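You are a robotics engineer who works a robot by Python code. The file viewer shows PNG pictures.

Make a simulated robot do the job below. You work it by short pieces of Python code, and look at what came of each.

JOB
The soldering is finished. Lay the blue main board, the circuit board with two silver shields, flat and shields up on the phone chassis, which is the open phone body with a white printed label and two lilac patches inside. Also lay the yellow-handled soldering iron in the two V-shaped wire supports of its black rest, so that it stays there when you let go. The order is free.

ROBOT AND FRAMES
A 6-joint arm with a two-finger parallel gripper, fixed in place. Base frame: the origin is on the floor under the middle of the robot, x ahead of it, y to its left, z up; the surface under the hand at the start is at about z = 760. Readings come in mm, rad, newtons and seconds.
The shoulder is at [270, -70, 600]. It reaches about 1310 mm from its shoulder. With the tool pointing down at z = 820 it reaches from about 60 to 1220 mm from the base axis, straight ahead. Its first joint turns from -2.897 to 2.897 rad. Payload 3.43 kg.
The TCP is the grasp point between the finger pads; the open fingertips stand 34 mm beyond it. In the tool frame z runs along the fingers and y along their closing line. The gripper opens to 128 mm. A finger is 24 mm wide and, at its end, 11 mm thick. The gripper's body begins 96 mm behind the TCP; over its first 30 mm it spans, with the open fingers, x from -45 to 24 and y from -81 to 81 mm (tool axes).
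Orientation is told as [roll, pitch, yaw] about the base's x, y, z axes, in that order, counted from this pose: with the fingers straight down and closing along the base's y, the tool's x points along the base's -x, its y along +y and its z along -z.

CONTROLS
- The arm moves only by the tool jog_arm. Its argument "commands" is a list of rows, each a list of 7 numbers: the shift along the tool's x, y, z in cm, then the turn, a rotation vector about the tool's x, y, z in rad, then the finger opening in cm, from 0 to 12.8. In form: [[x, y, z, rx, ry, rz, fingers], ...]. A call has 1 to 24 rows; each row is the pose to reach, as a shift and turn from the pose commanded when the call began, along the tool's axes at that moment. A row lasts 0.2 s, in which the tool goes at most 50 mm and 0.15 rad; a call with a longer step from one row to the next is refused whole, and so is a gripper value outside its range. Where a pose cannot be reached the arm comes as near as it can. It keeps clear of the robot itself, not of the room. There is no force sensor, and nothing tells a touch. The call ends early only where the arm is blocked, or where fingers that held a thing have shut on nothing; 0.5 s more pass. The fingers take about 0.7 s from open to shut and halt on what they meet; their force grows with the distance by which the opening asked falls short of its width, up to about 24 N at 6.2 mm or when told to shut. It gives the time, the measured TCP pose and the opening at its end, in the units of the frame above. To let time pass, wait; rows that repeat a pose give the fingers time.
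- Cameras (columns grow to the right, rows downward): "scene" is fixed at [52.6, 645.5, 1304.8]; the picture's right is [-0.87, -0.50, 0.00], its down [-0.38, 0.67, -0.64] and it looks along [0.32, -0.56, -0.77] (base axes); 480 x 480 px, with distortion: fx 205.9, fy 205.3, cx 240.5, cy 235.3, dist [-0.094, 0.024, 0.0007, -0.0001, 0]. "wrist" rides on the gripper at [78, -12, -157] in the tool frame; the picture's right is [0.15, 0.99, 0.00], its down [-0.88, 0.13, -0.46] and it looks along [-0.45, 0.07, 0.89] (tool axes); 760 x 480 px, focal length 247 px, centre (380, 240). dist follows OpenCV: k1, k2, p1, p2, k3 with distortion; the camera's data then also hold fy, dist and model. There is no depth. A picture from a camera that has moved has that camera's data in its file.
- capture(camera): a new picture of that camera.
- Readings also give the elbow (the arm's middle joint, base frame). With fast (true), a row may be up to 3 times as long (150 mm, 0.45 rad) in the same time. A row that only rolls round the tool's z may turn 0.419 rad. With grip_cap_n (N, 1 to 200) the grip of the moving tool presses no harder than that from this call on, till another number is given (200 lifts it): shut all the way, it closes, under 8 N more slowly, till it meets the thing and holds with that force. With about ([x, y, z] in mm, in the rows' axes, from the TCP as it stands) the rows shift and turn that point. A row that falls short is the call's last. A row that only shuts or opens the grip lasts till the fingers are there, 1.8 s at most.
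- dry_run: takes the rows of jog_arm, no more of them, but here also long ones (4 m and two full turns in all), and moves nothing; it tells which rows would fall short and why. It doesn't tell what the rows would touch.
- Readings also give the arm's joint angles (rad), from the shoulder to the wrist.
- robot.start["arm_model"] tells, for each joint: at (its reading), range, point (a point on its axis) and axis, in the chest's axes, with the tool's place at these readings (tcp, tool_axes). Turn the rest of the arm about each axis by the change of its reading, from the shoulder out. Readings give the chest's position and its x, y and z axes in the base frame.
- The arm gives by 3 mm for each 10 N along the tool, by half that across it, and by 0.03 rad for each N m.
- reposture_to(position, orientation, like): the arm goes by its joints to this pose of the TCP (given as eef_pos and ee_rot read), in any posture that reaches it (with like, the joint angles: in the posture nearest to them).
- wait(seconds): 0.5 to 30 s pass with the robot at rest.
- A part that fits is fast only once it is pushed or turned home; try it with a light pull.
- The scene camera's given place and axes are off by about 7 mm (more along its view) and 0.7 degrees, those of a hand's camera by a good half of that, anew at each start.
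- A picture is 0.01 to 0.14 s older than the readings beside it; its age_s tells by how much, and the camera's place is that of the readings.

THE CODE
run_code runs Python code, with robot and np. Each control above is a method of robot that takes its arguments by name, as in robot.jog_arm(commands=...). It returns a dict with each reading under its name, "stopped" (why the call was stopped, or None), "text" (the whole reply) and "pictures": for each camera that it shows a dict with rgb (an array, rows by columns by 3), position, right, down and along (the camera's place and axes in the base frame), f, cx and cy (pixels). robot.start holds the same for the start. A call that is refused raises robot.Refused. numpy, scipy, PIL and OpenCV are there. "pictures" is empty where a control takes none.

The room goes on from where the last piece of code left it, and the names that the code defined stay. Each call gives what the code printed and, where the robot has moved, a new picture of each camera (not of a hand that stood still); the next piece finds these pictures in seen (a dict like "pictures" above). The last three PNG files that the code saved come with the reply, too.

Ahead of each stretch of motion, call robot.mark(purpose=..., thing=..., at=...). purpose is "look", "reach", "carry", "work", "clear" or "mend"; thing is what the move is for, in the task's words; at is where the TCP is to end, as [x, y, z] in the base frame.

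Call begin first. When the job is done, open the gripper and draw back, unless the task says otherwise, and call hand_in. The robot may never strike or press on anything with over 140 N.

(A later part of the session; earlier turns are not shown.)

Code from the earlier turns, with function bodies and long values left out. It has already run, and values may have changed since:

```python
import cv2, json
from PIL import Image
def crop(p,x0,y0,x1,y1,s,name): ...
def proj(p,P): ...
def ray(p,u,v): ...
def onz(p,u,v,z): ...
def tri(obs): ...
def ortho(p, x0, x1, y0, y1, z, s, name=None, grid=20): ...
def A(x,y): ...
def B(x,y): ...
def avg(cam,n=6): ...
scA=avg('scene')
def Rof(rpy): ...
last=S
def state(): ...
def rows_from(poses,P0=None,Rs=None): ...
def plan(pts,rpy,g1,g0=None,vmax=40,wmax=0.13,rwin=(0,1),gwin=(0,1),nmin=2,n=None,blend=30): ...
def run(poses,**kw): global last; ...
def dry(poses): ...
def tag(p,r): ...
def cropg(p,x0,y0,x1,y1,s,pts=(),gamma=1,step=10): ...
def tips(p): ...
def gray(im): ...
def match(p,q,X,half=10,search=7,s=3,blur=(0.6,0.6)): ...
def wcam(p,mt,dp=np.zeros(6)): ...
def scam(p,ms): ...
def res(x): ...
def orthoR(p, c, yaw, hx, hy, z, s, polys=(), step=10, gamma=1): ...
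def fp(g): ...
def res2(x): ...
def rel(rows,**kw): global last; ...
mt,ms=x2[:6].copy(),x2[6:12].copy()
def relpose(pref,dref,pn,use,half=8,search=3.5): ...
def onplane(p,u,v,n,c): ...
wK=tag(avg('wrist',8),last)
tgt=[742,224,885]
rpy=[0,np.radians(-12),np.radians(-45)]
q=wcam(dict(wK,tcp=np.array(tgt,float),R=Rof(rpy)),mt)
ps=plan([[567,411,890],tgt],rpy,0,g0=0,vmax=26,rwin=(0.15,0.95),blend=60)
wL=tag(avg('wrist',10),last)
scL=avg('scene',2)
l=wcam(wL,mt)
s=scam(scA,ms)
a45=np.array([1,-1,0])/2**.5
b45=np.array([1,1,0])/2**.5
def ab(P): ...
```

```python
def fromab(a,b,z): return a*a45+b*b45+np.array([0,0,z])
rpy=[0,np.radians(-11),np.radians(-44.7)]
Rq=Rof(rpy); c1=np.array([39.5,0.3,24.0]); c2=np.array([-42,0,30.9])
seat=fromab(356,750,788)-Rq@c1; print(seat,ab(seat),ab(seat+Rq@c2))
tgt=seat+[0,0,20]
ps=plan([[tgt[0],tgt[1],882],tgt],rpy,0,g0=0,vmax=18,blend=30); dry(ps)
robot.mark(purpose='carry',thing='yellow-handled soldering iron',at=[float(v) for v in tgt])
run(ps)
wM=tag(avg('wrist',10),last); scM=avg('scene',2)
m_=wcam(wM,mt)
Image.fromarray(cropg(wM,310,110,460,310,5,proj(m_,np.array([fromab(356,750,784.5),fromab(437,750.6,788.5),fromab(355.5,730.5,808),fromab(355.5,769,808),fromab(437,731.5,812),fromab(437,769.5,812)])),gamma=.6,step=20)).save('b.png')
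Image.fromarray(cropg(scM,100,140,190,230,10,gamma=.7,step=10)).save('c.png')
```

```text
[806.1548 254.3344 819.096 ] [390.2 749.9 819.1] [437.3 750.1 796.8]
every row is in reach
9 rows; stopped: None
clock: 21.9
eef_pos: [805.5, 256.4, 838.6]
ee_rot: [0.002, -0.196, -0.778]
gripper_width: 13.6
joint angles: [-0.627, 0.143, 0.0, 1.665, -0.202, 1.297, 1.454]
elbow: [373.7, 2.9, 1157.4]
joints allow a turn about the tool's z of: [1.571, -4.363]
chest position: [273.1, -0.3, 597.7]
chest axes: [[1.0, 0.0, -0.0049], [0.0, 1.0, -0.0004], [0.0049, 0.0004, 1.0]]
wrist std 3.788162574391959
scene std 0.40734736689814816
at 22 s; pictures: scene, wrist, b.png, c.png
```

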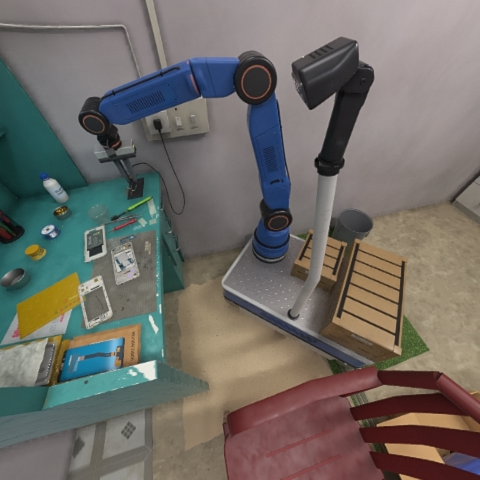

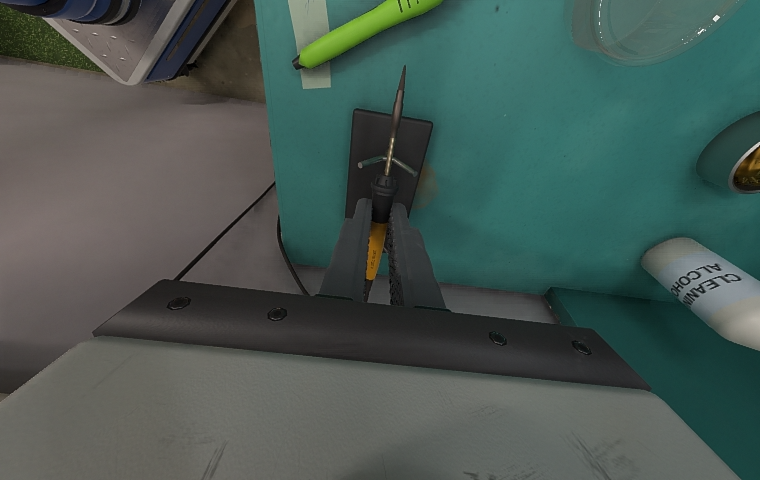

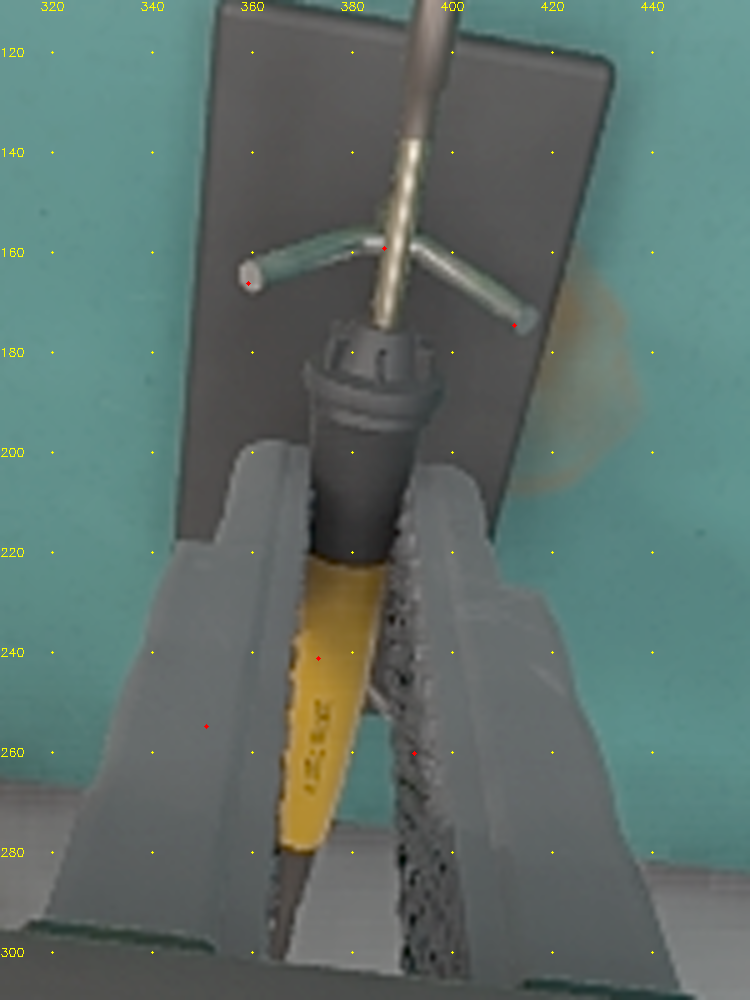

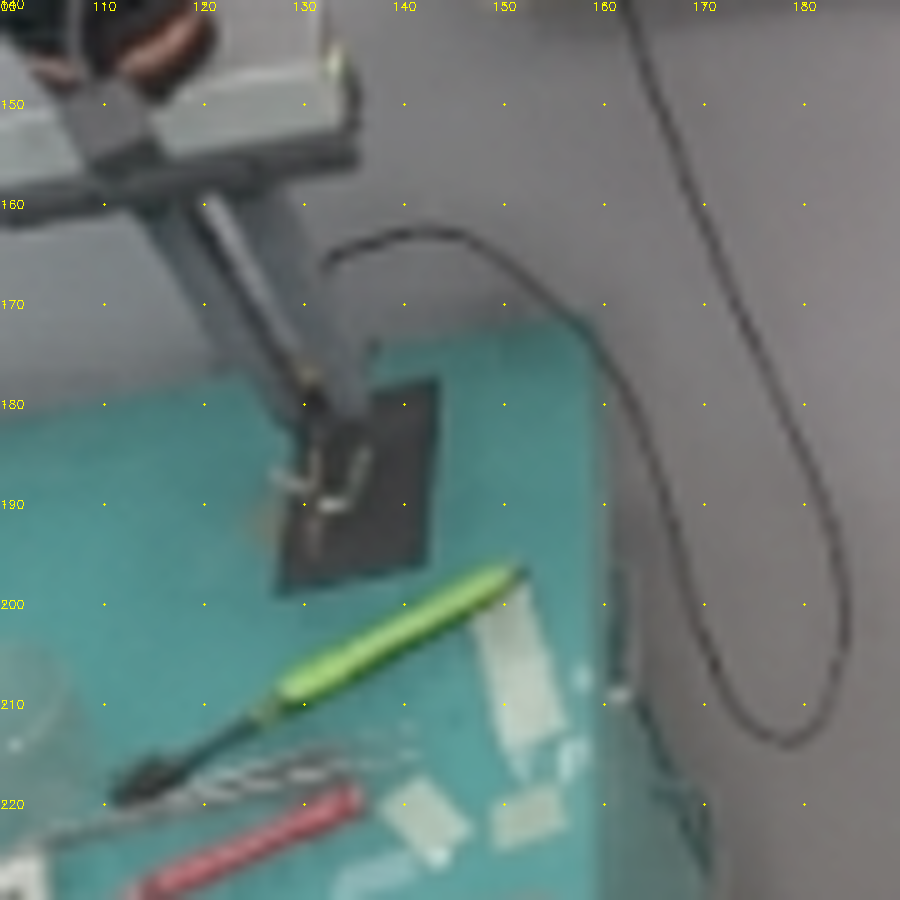

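```python
obs={'pNL':((425.8,133.2),(353.5,109.3),(142.3,196)),'pNR':((487.3,142),(433,121.5),(127.3,199)),'v1':((452,170.8),(387.5,158),(133,190)),'v1L':((435.2,177.3),(359.8,164.5),(136,184.5)),'v1R':((477,183.3),(414.7,173.3),(127.2,186.7)),'brush':((386,100.5),(293,63.5),None)}
for n,(o1,o2,o3) in obs.items():
    X,e=tri([(l,*o1),(m_,*o2)]); print(n,ab(X),e, ab(tri([(m_,*o2),(s,*o3)])[0]) if o3 else '')
print('tcp',ab(wM['tcp']),'c1',ab(wM['tcp']+wM['R']@c1),'c2',ab(wM['tcp']+wM['R']@c2))
X,e=tri([(m_,404.7,64.5),(s,130.9,195.2)]); print('tip',ab(X),e,wM['R'].T@(X-wM['tcp']))
for zz in (786,788,790,792): print(zz,ab(onz(l,431,235.8,zz)))
print(ab(onplane(m_,385.5,249,a45,437)), ab(onplane(l,450.5,249.5,a45,437)), ab(onplane(l,435,236.5,a45,437)))
```

```text
pNL [330.1 718.9 762.1] [array([ 0.3, -0.8]), array([-0.3,  1. ])] [328.9 718.6 766.1]
pNR [329.4 783.  760.6] [array([ 0.5, -0.9]), array([-0.6,  1.2])] [327.5 780.8 766.5]
v1 [356.8 750.8 781.1] [array([ 0.2, -0.6]), array([-0.2,  0.8])] [354.2 750.5 786.7]
v1L [357.1 730.4 802.5] [array([ 0.2, -0.7]), array([-0.2,  0.9])] [353.8 730.1 809.9]
v1R [357.5 771.6 801.5] [array([ 0.2, -0.5]), array([-0.2,  0.7])] [355.6 768.8 806.2]
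brush [306.6 675.1 767. ] [array([ 0.2, -0.6]), array([-0.2,  0.9])] 
tcp [388.3 750.9 838.6] c1 [354.2 751.  807.4] c2 [435.5 751.3 816.5]
tip [293.6 748.2 805.4] [array([-3.1,  0.6]), array([-0.5,  0.1])] [99.3428 -2.0039 14.1366]
786 [438.6 750.6 786. ]
788 [437.1 750.  788. ]
790 [435.6 749.3 790. ]
792 [434.1 748.7 792. ]
[437.  762.9 797.7] [437.  769.9 809.1] [437.  754.8 788.4]
at 22 s; pictures: none, as the robot has not moved
```

```python
tgt=fromab(390.8,750.6,818.3)
robot.mark(purpose='carry',thing='yellow-handled soldering iron',at=[float(v) for v in tgt])
run(plan([tgt],rpy,0,g0=0,n=4))
wN=tag(avg('wrist',10),last); scN=avg('scene',2)
n_=wcam(wN,mt); print('tcp',ab(wN['tcp']),'c1',ab(wN['tcp']+wN['R']@c1),'c2',ab(wN['tcp']+wN['R']@c2))
Image.fromarray(np.hstack([cropg(wM,330,55,450,310,4,gamma=.6,step=20),cropg(wN,330,55,450,310,4,gamma=.6,step=20)])).save('b.png')
Image.fromarray(cropg(scN,110,155,165,210,16,gamma=.6,step=10)).save('c.png')
```

```text
4 rows; stopped: None
clock: 23.2
eef_pos: [806.8, 253.8, 817.3]
ee_rot: [0.006, -0.187, -0.777]
gripper_width: 13.6
joint angles: [-0.62, 0.15, 0.0, 1.696, -0.195, 1.258, 1.452]
elbow: [375.3, 2.8, 1160.9]
joints allow a turn about the tool's z of: [1.571, -4.363]
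chest position: [273.1, -0.3, 597.7]
chest axes: [[1.0, 0.0, -0.0049], [0.0, 1.0, -0.0004], [0.0049, 0.0004, 1.0]]
wrist std 3.6065074049020107
scene std 0.40517144097222224
tcp [391.  750.  817.3] c1 [356.7 750.1 786.4] c2 [438.  750.5 794.7]
at 23 s; pictures: scene, wrist, b.png, c.png
```

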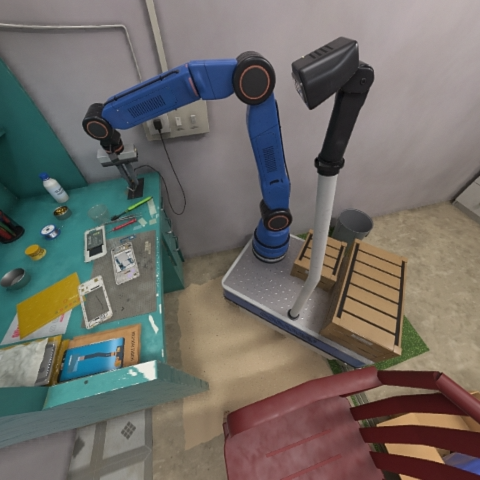

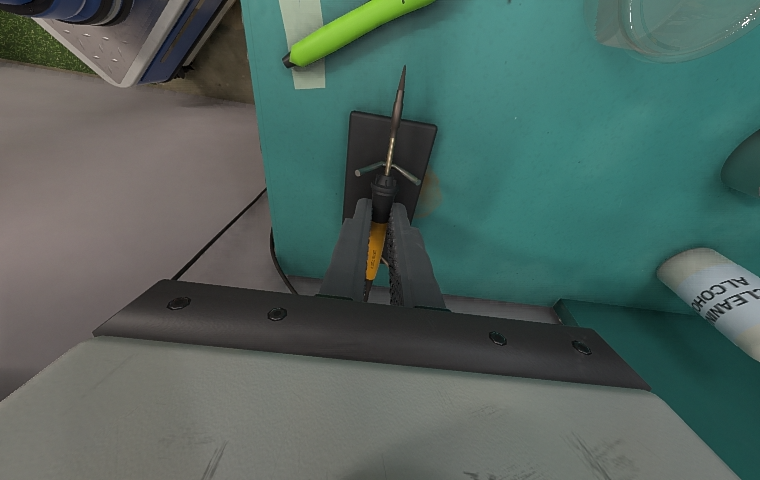

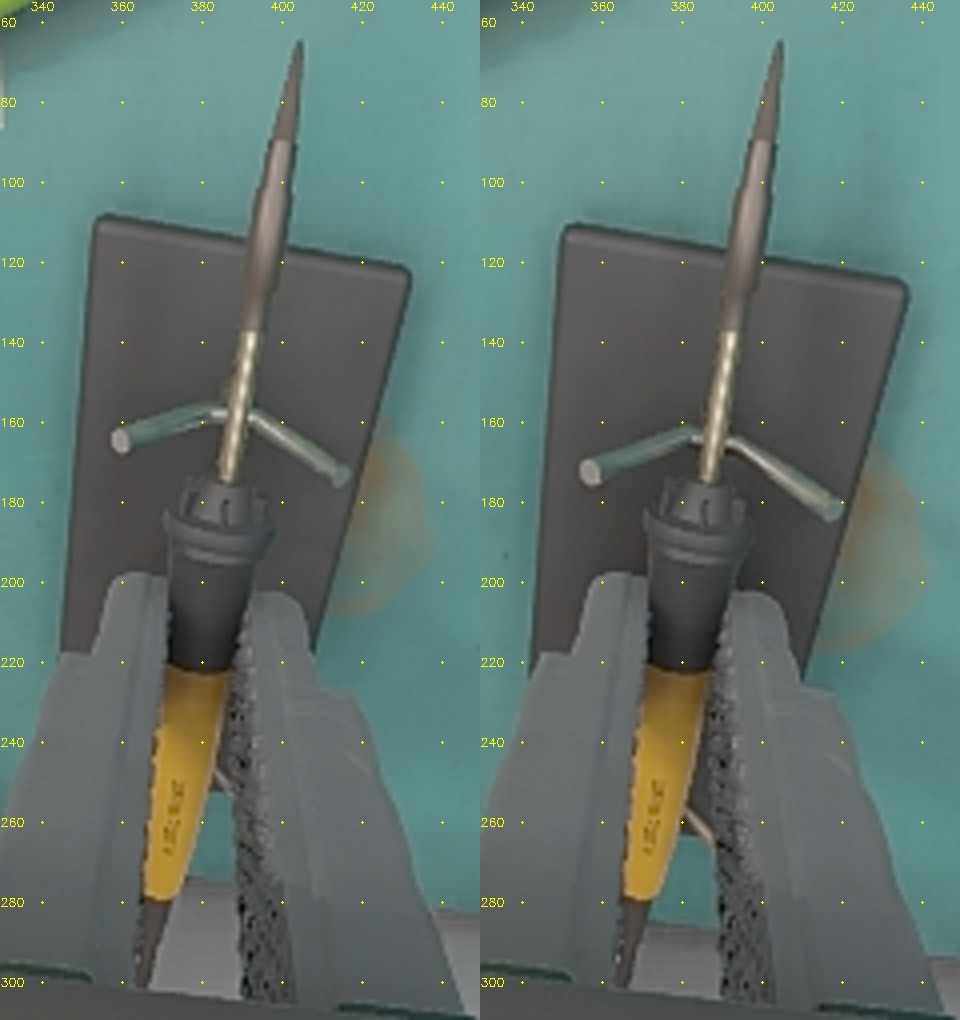

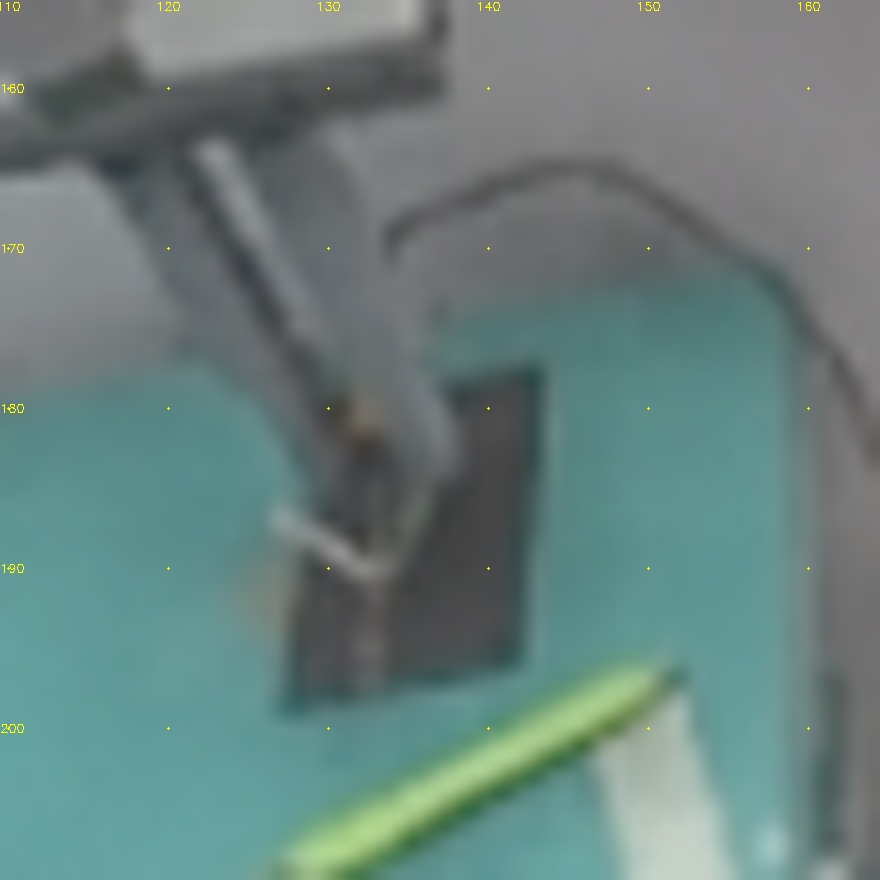

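```python
p,R,g=state(); d=R.T@np.array([0,0,-2.5])/10
robot.mark(purpose='carry',thing='yellow-handled soldering iron',at=[806.8,253.8,815])
rel([[float(d[0]),float(d[1]),float(d[2]),0,0,0,0]])
wO=tag(avg('wrist',10),last); scO=avg('scene',2)
def shift(p,q,u,v,h=8,sr=8):
    a=gray(p['rgb'])[v-h:v+h,u-h:u+h]; b=gray(q['rgb'])[v-h-sr:v+h+sr,u-h-sr:u+h+sr]
    m=cv2.matchTemplate(b,a,cv2.TM_CCOEFF_NORMED); i,j=np.unravel_index(m[1:-1,1:-1].argmax(),(m.shape[0]-2,m.shape[1]-2)); i+=1;j+=1
    di=.5*(m[i-1,j]-m[i+1,j])/(m[i-1,j]-2*m[i,j]+m[i+1,j]); dj=.5*(m[i,j-1]-m[i,j+1])/(m[i,j-1]-2*m[i,j]+m[i,j+1])
    return np.array([j+dj-sr,i+di-sr,m.max()]).round(2)
tr={'tip':(404,68),'nose':(386,176),'end':(370,277),'v1L':(357,172),'v1R':(417,182),'pNL':(351,112),'pNR':(436,126),'brush':(286,61),'bottle':(660,272)}
for n,uv in tr.items(): print(n,shift(wN,wO,*uv))
Image.fromarray(np.hstack([cropg(wN,330,55,450,310,4,gamma=.6,step=20),cropg(wO,330,55,450,310,4,gamma=.6,step=20)])).save('b.png')
```

```text
stopped: None
clock: 23.6
eef_pos: [806.8, 253.6, 816.8]
ee_rot: [0.009, -0.184, -0.776]
gripper_width: 13.6
joint angles: [-0.618, 0.15, 0.0, 1.698, -0.19, 1.255, 1.449]
elbow: [375.3, 2.8, 1160.9]
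joints allow a turn about the tool's z of: [1.571, -4.363]
chest position: [273.1, -0.4, 597.8]
chest axes: [[1.0, 0.0, -0.0048], [0.0, 1.0, -0.0004], [0.0048, 0.0004, 1.0]]
wrist std 2.940083915319192
scene std 0.40666883680555554
tip [0.   0.03 1.  ]
nose [0.01 0.02 1.  ]
end [-0. -0.  1.]
v1L [0.01 0.13 0.98]
v1R [0.07 0.06 0.99]
pNL [-0.03  0.14  0.99]
pNR [-0.03  0.13  1.  ]
brush [-0.07  0.1   0.99]
bottle [0.22 0.25 0.98]
at 24 s; pictures: scene, wrist, b.png
```

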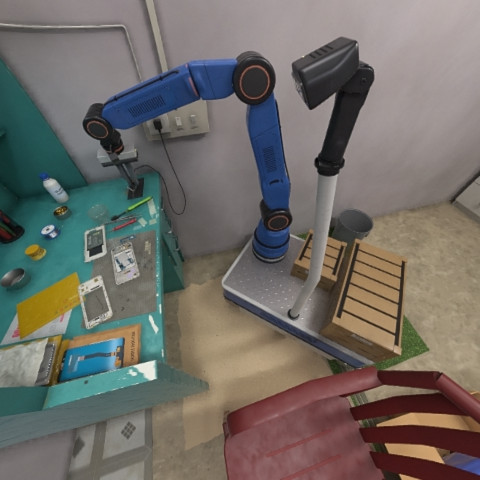

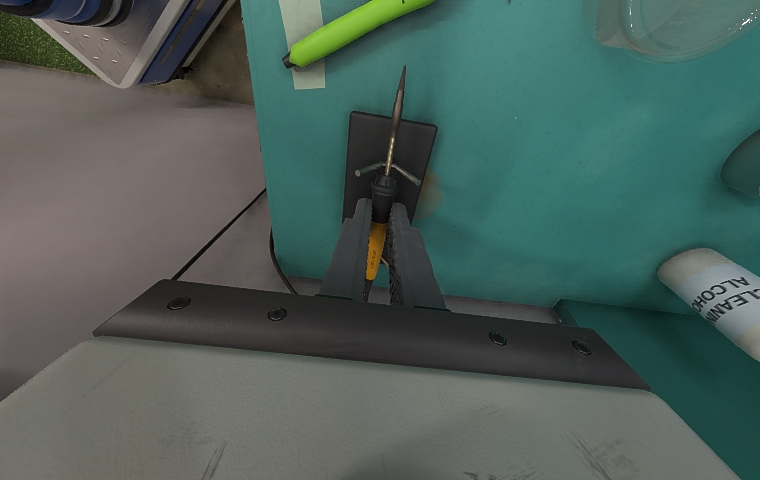

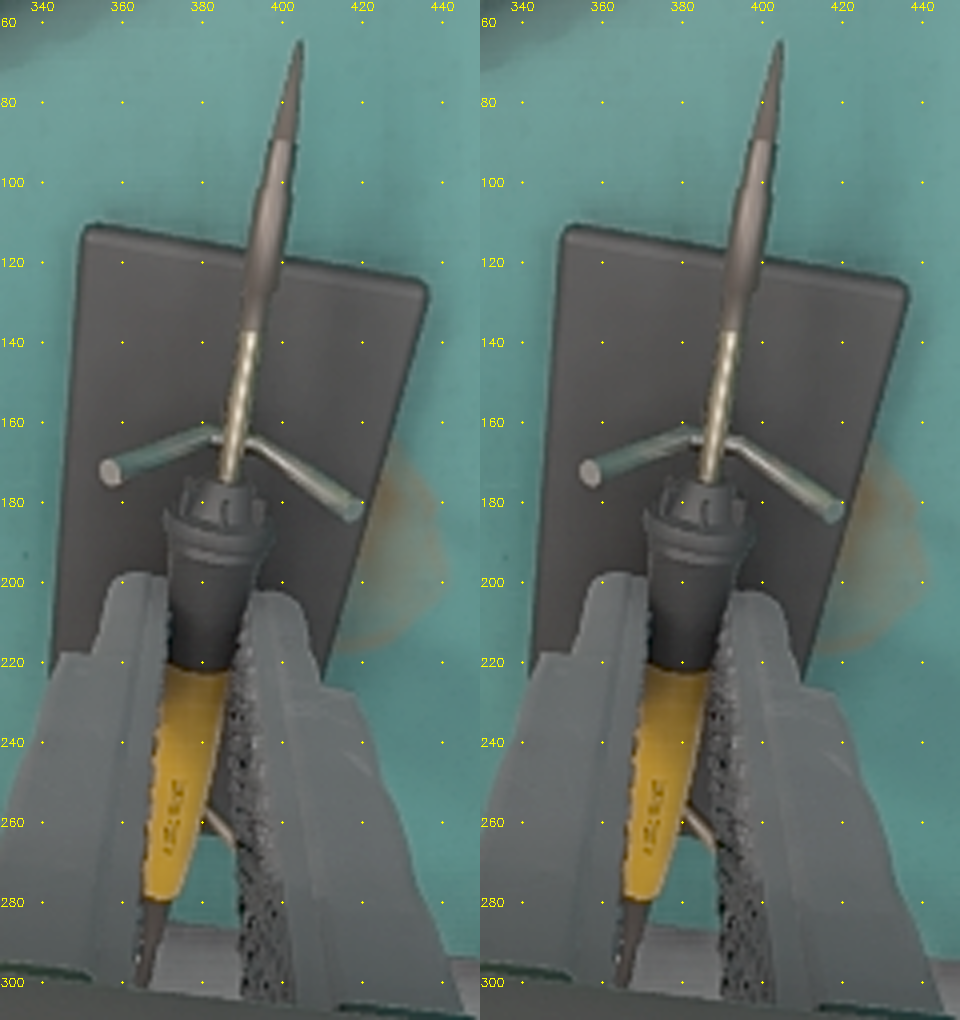

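```python
robot.mark(purpose='clear',thing='yellow-handled soldering iron',at=[806.8,253.8,816.5])
rel([[0,0,0,0,0,0,3.2]])
wP=tag(avg('wrist',10),last); scP=avg('scene',2)
for n,uv in tr.items(): print(n,shift(wO,wP,*uv))
Image.fromarray(np.hstack([cropg(wO,330,55,450,310,4,gamma=.6,step=20),cropg(wP,330,55,450,310,4,gamma=.6,step=20)])).save('b.png')
Image.fromarray(cropg(scP,110,155,165,210,16,gamma=.6,step=10)).save('c.png')
```

```text
stopped: None
clock: 24.2
eef_pos: [807.9, 252.9, 816.1]
ee_rot: [0.004, -0.19, -0.777]
gripper_width: 31.7
joint angles: [-0.62, 0.152, 0.0, 1.702, -0.199, 1.253, 1.456]
elbow: [376.6, 4.7, 1160.7]
joints allow a turn about the tool's z of: [1.571, -4.363]
chest position: [273.1, -0.3, 597.7]
chest axes: [[1.0, 0.0, -0.0049], [0.0, 1.0, -0.0005], [0.0049, 0.0005, 1.0]]
wrist std 3.6369816877692895
scene std 0.4069307002314815
tip [ 9.05 11.95  0.66]
nose [3.82 2.08 0.82]
end [-2.04  0.23  0.9 ]
v1L [-0.18  1.64  0.94]
v1R [0.45 1.54 0.94]
pNL [-0.06  0.32  0.97]
pNR [0.99 0.78 0.99]
brush [-1.02 -0.14  0.99]
bottle [2.7  1.72 0.94]
at 25 s; pictures: scene, wrist, b.png, c.png
```

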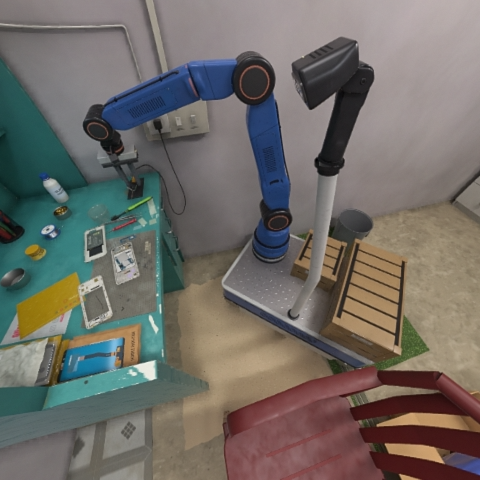

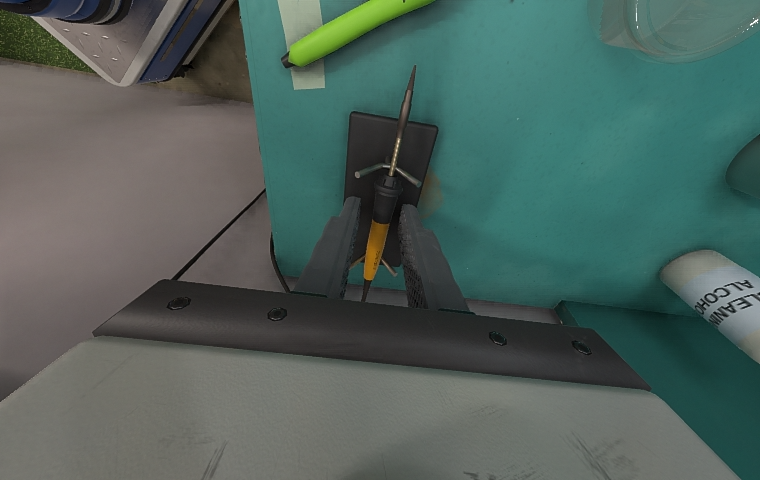

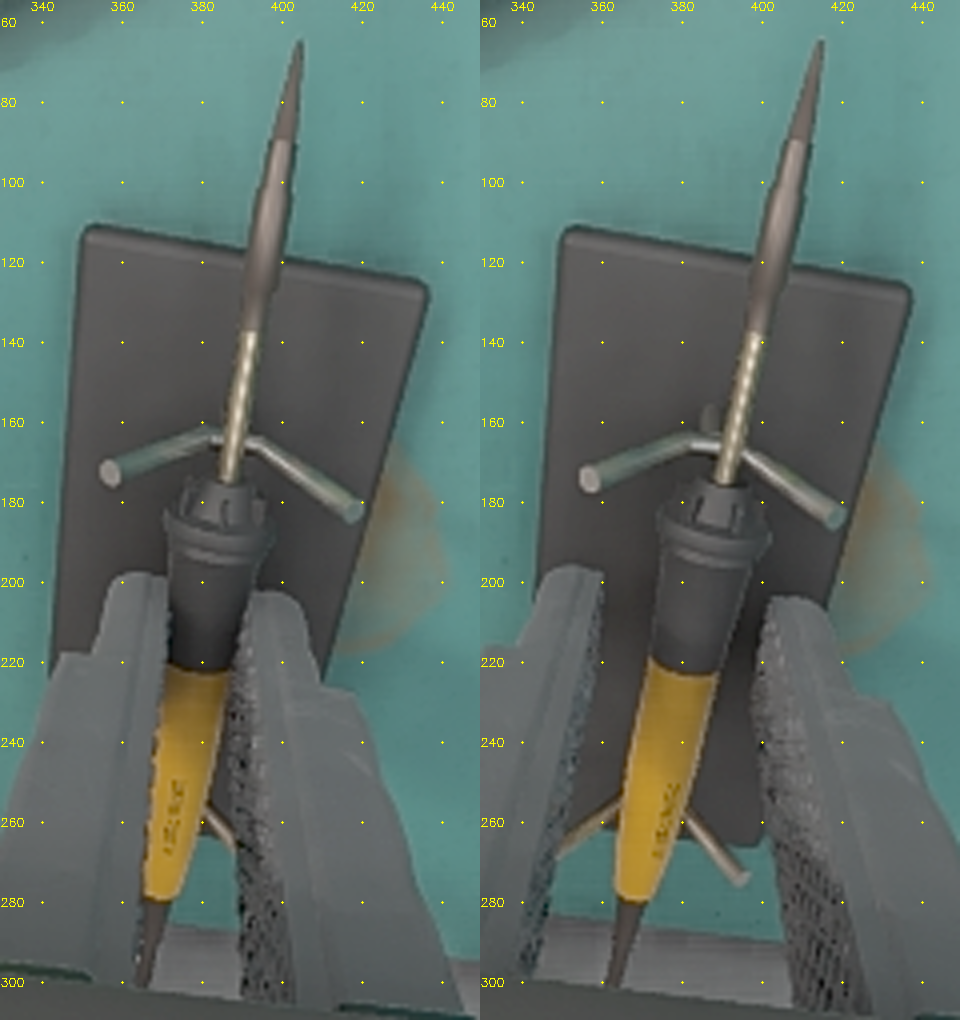

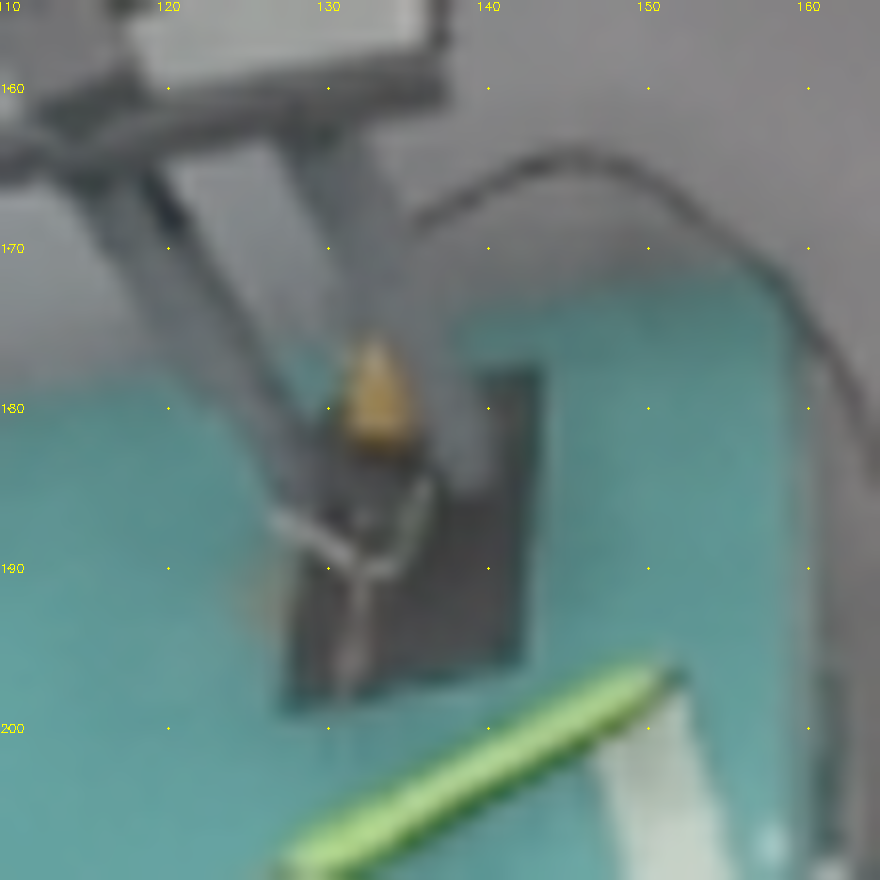

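```python
p,R,g=state()
tgt=[765,296,945]
ps=plan([p-R[:,2]*75,tgt],rpy,60,g0=32,vmax=28,gwin=(0.35,1),blend=30); dry(ps)
robot.mark(purpose='clear',thing='yellow-handled soldering iron',at=tgt)
run(ps)
wQ=tag(avg('wrist',8),last)
last=robot.wait(seconds=4)
wR=tag(avg('wrist',8),last); scR=avg('scene',3)
q=wcam(wR,mt)
for n,P in [('tip',fromab(298,756,782)),('nose',fromab(364,753,788)),('end',fromab(456,749,798)),('v1L',fromab(356,730,805))]:
    u,v=proj(q,P).round().astype(int); print(n,u,v,shift(wQ,wR,u,v))
Image.fromarray(np.hstack([cropg(wQ,325,130,435,300,5,gamma=.6,step=200),cropg(wR,325,130,435,300,5,gamma=.6,step=200)])).save('b.png')
Image.fromarray(np.hstack([cropg(scA,70,155,180,335,5,step=400),cropg(scR,70,155,180,335,5,step=400)])).save('c.png')
```

```text
every row is in reach
8 rows; stopped: None
clock: 26.8
eef_pos: [766.0, 295.7, 944.6]
ee_rot: [-0.006, -0.191, -0.78]
gripper_width: 58.5
joint angles: [-0.721, 0.129, 0.0, 1.466, -0.192, 1.534, 1.506]
elbow: [361.4, 9.1, 1163.1]
joints allow a turn about the tool's z of: [1.396, -4.363]
chest position: [273.1, -0.3, 597.7]
chest axes: [[1.0, -0.0001, -0.0049], [0.0001, 1.0, -0.0005], [0.0049, 0.0005, 1.0]]
wrist std 2.475287793757584
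wrist std 3.556387951287262
scene std 0.545181811682932
tip 394 124 [0.05 0.19 0.98]
nose 382 180 [0.01 0.02 0.99]
end 369 240 [-0.01  0.09  0.99]
v1L 364 177 [0.07 0.1  0.97]
at 31 s; pictures: scene, wrist, b.png, c.png
```

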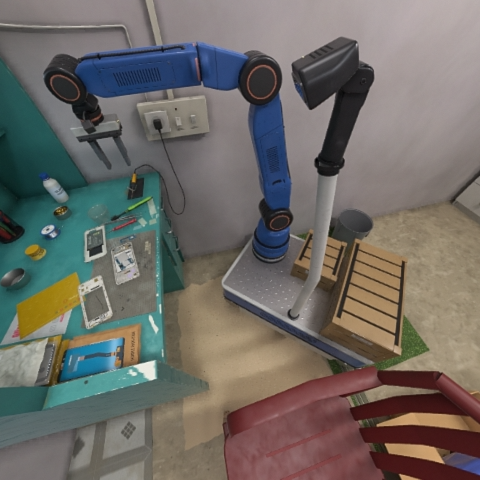

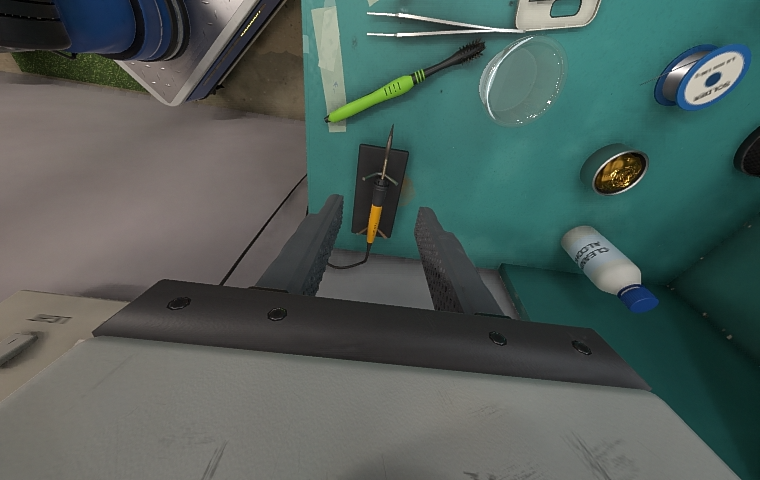

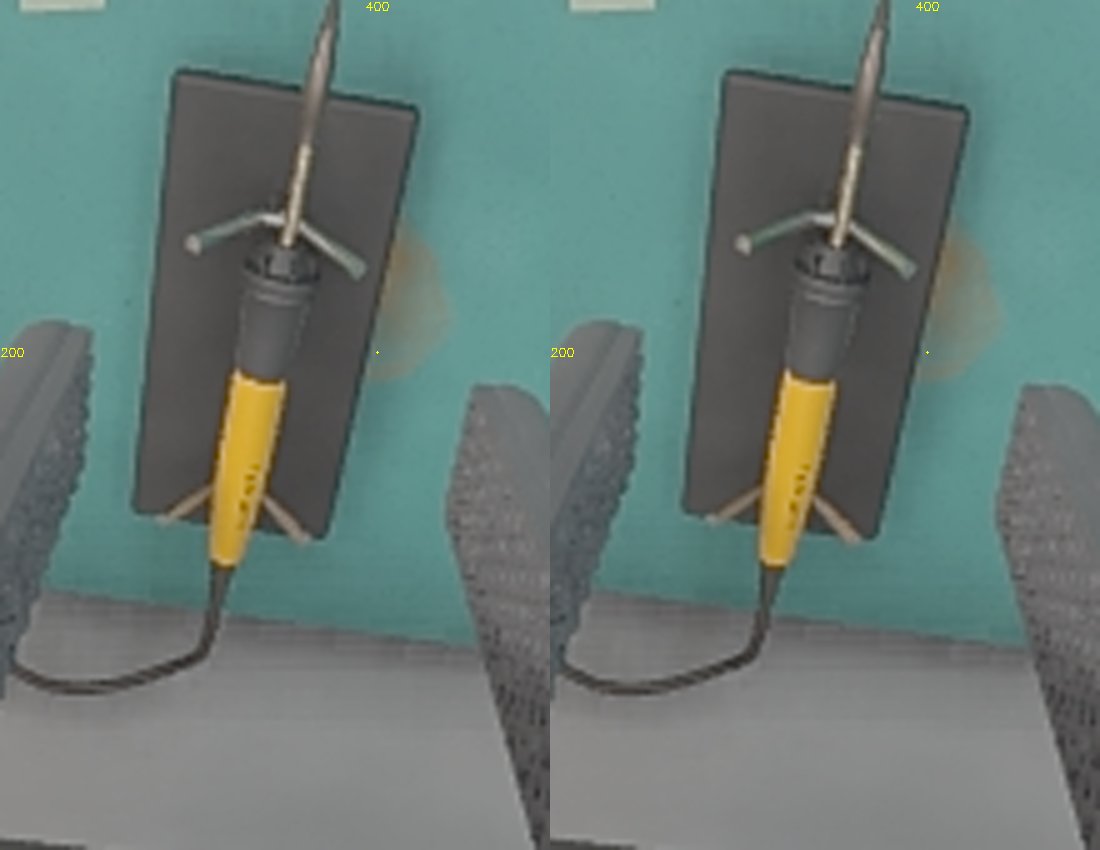

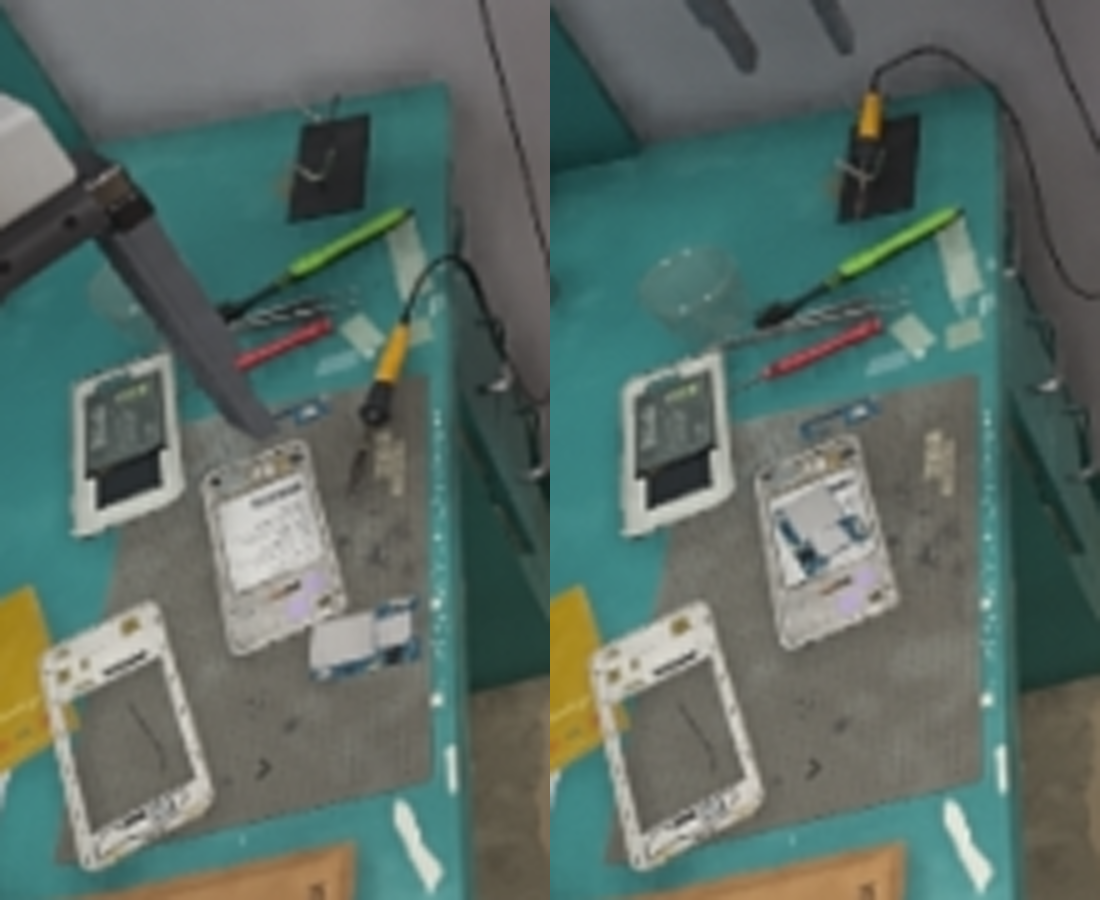

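Request:
hand_in()

```text
Handed in.
```

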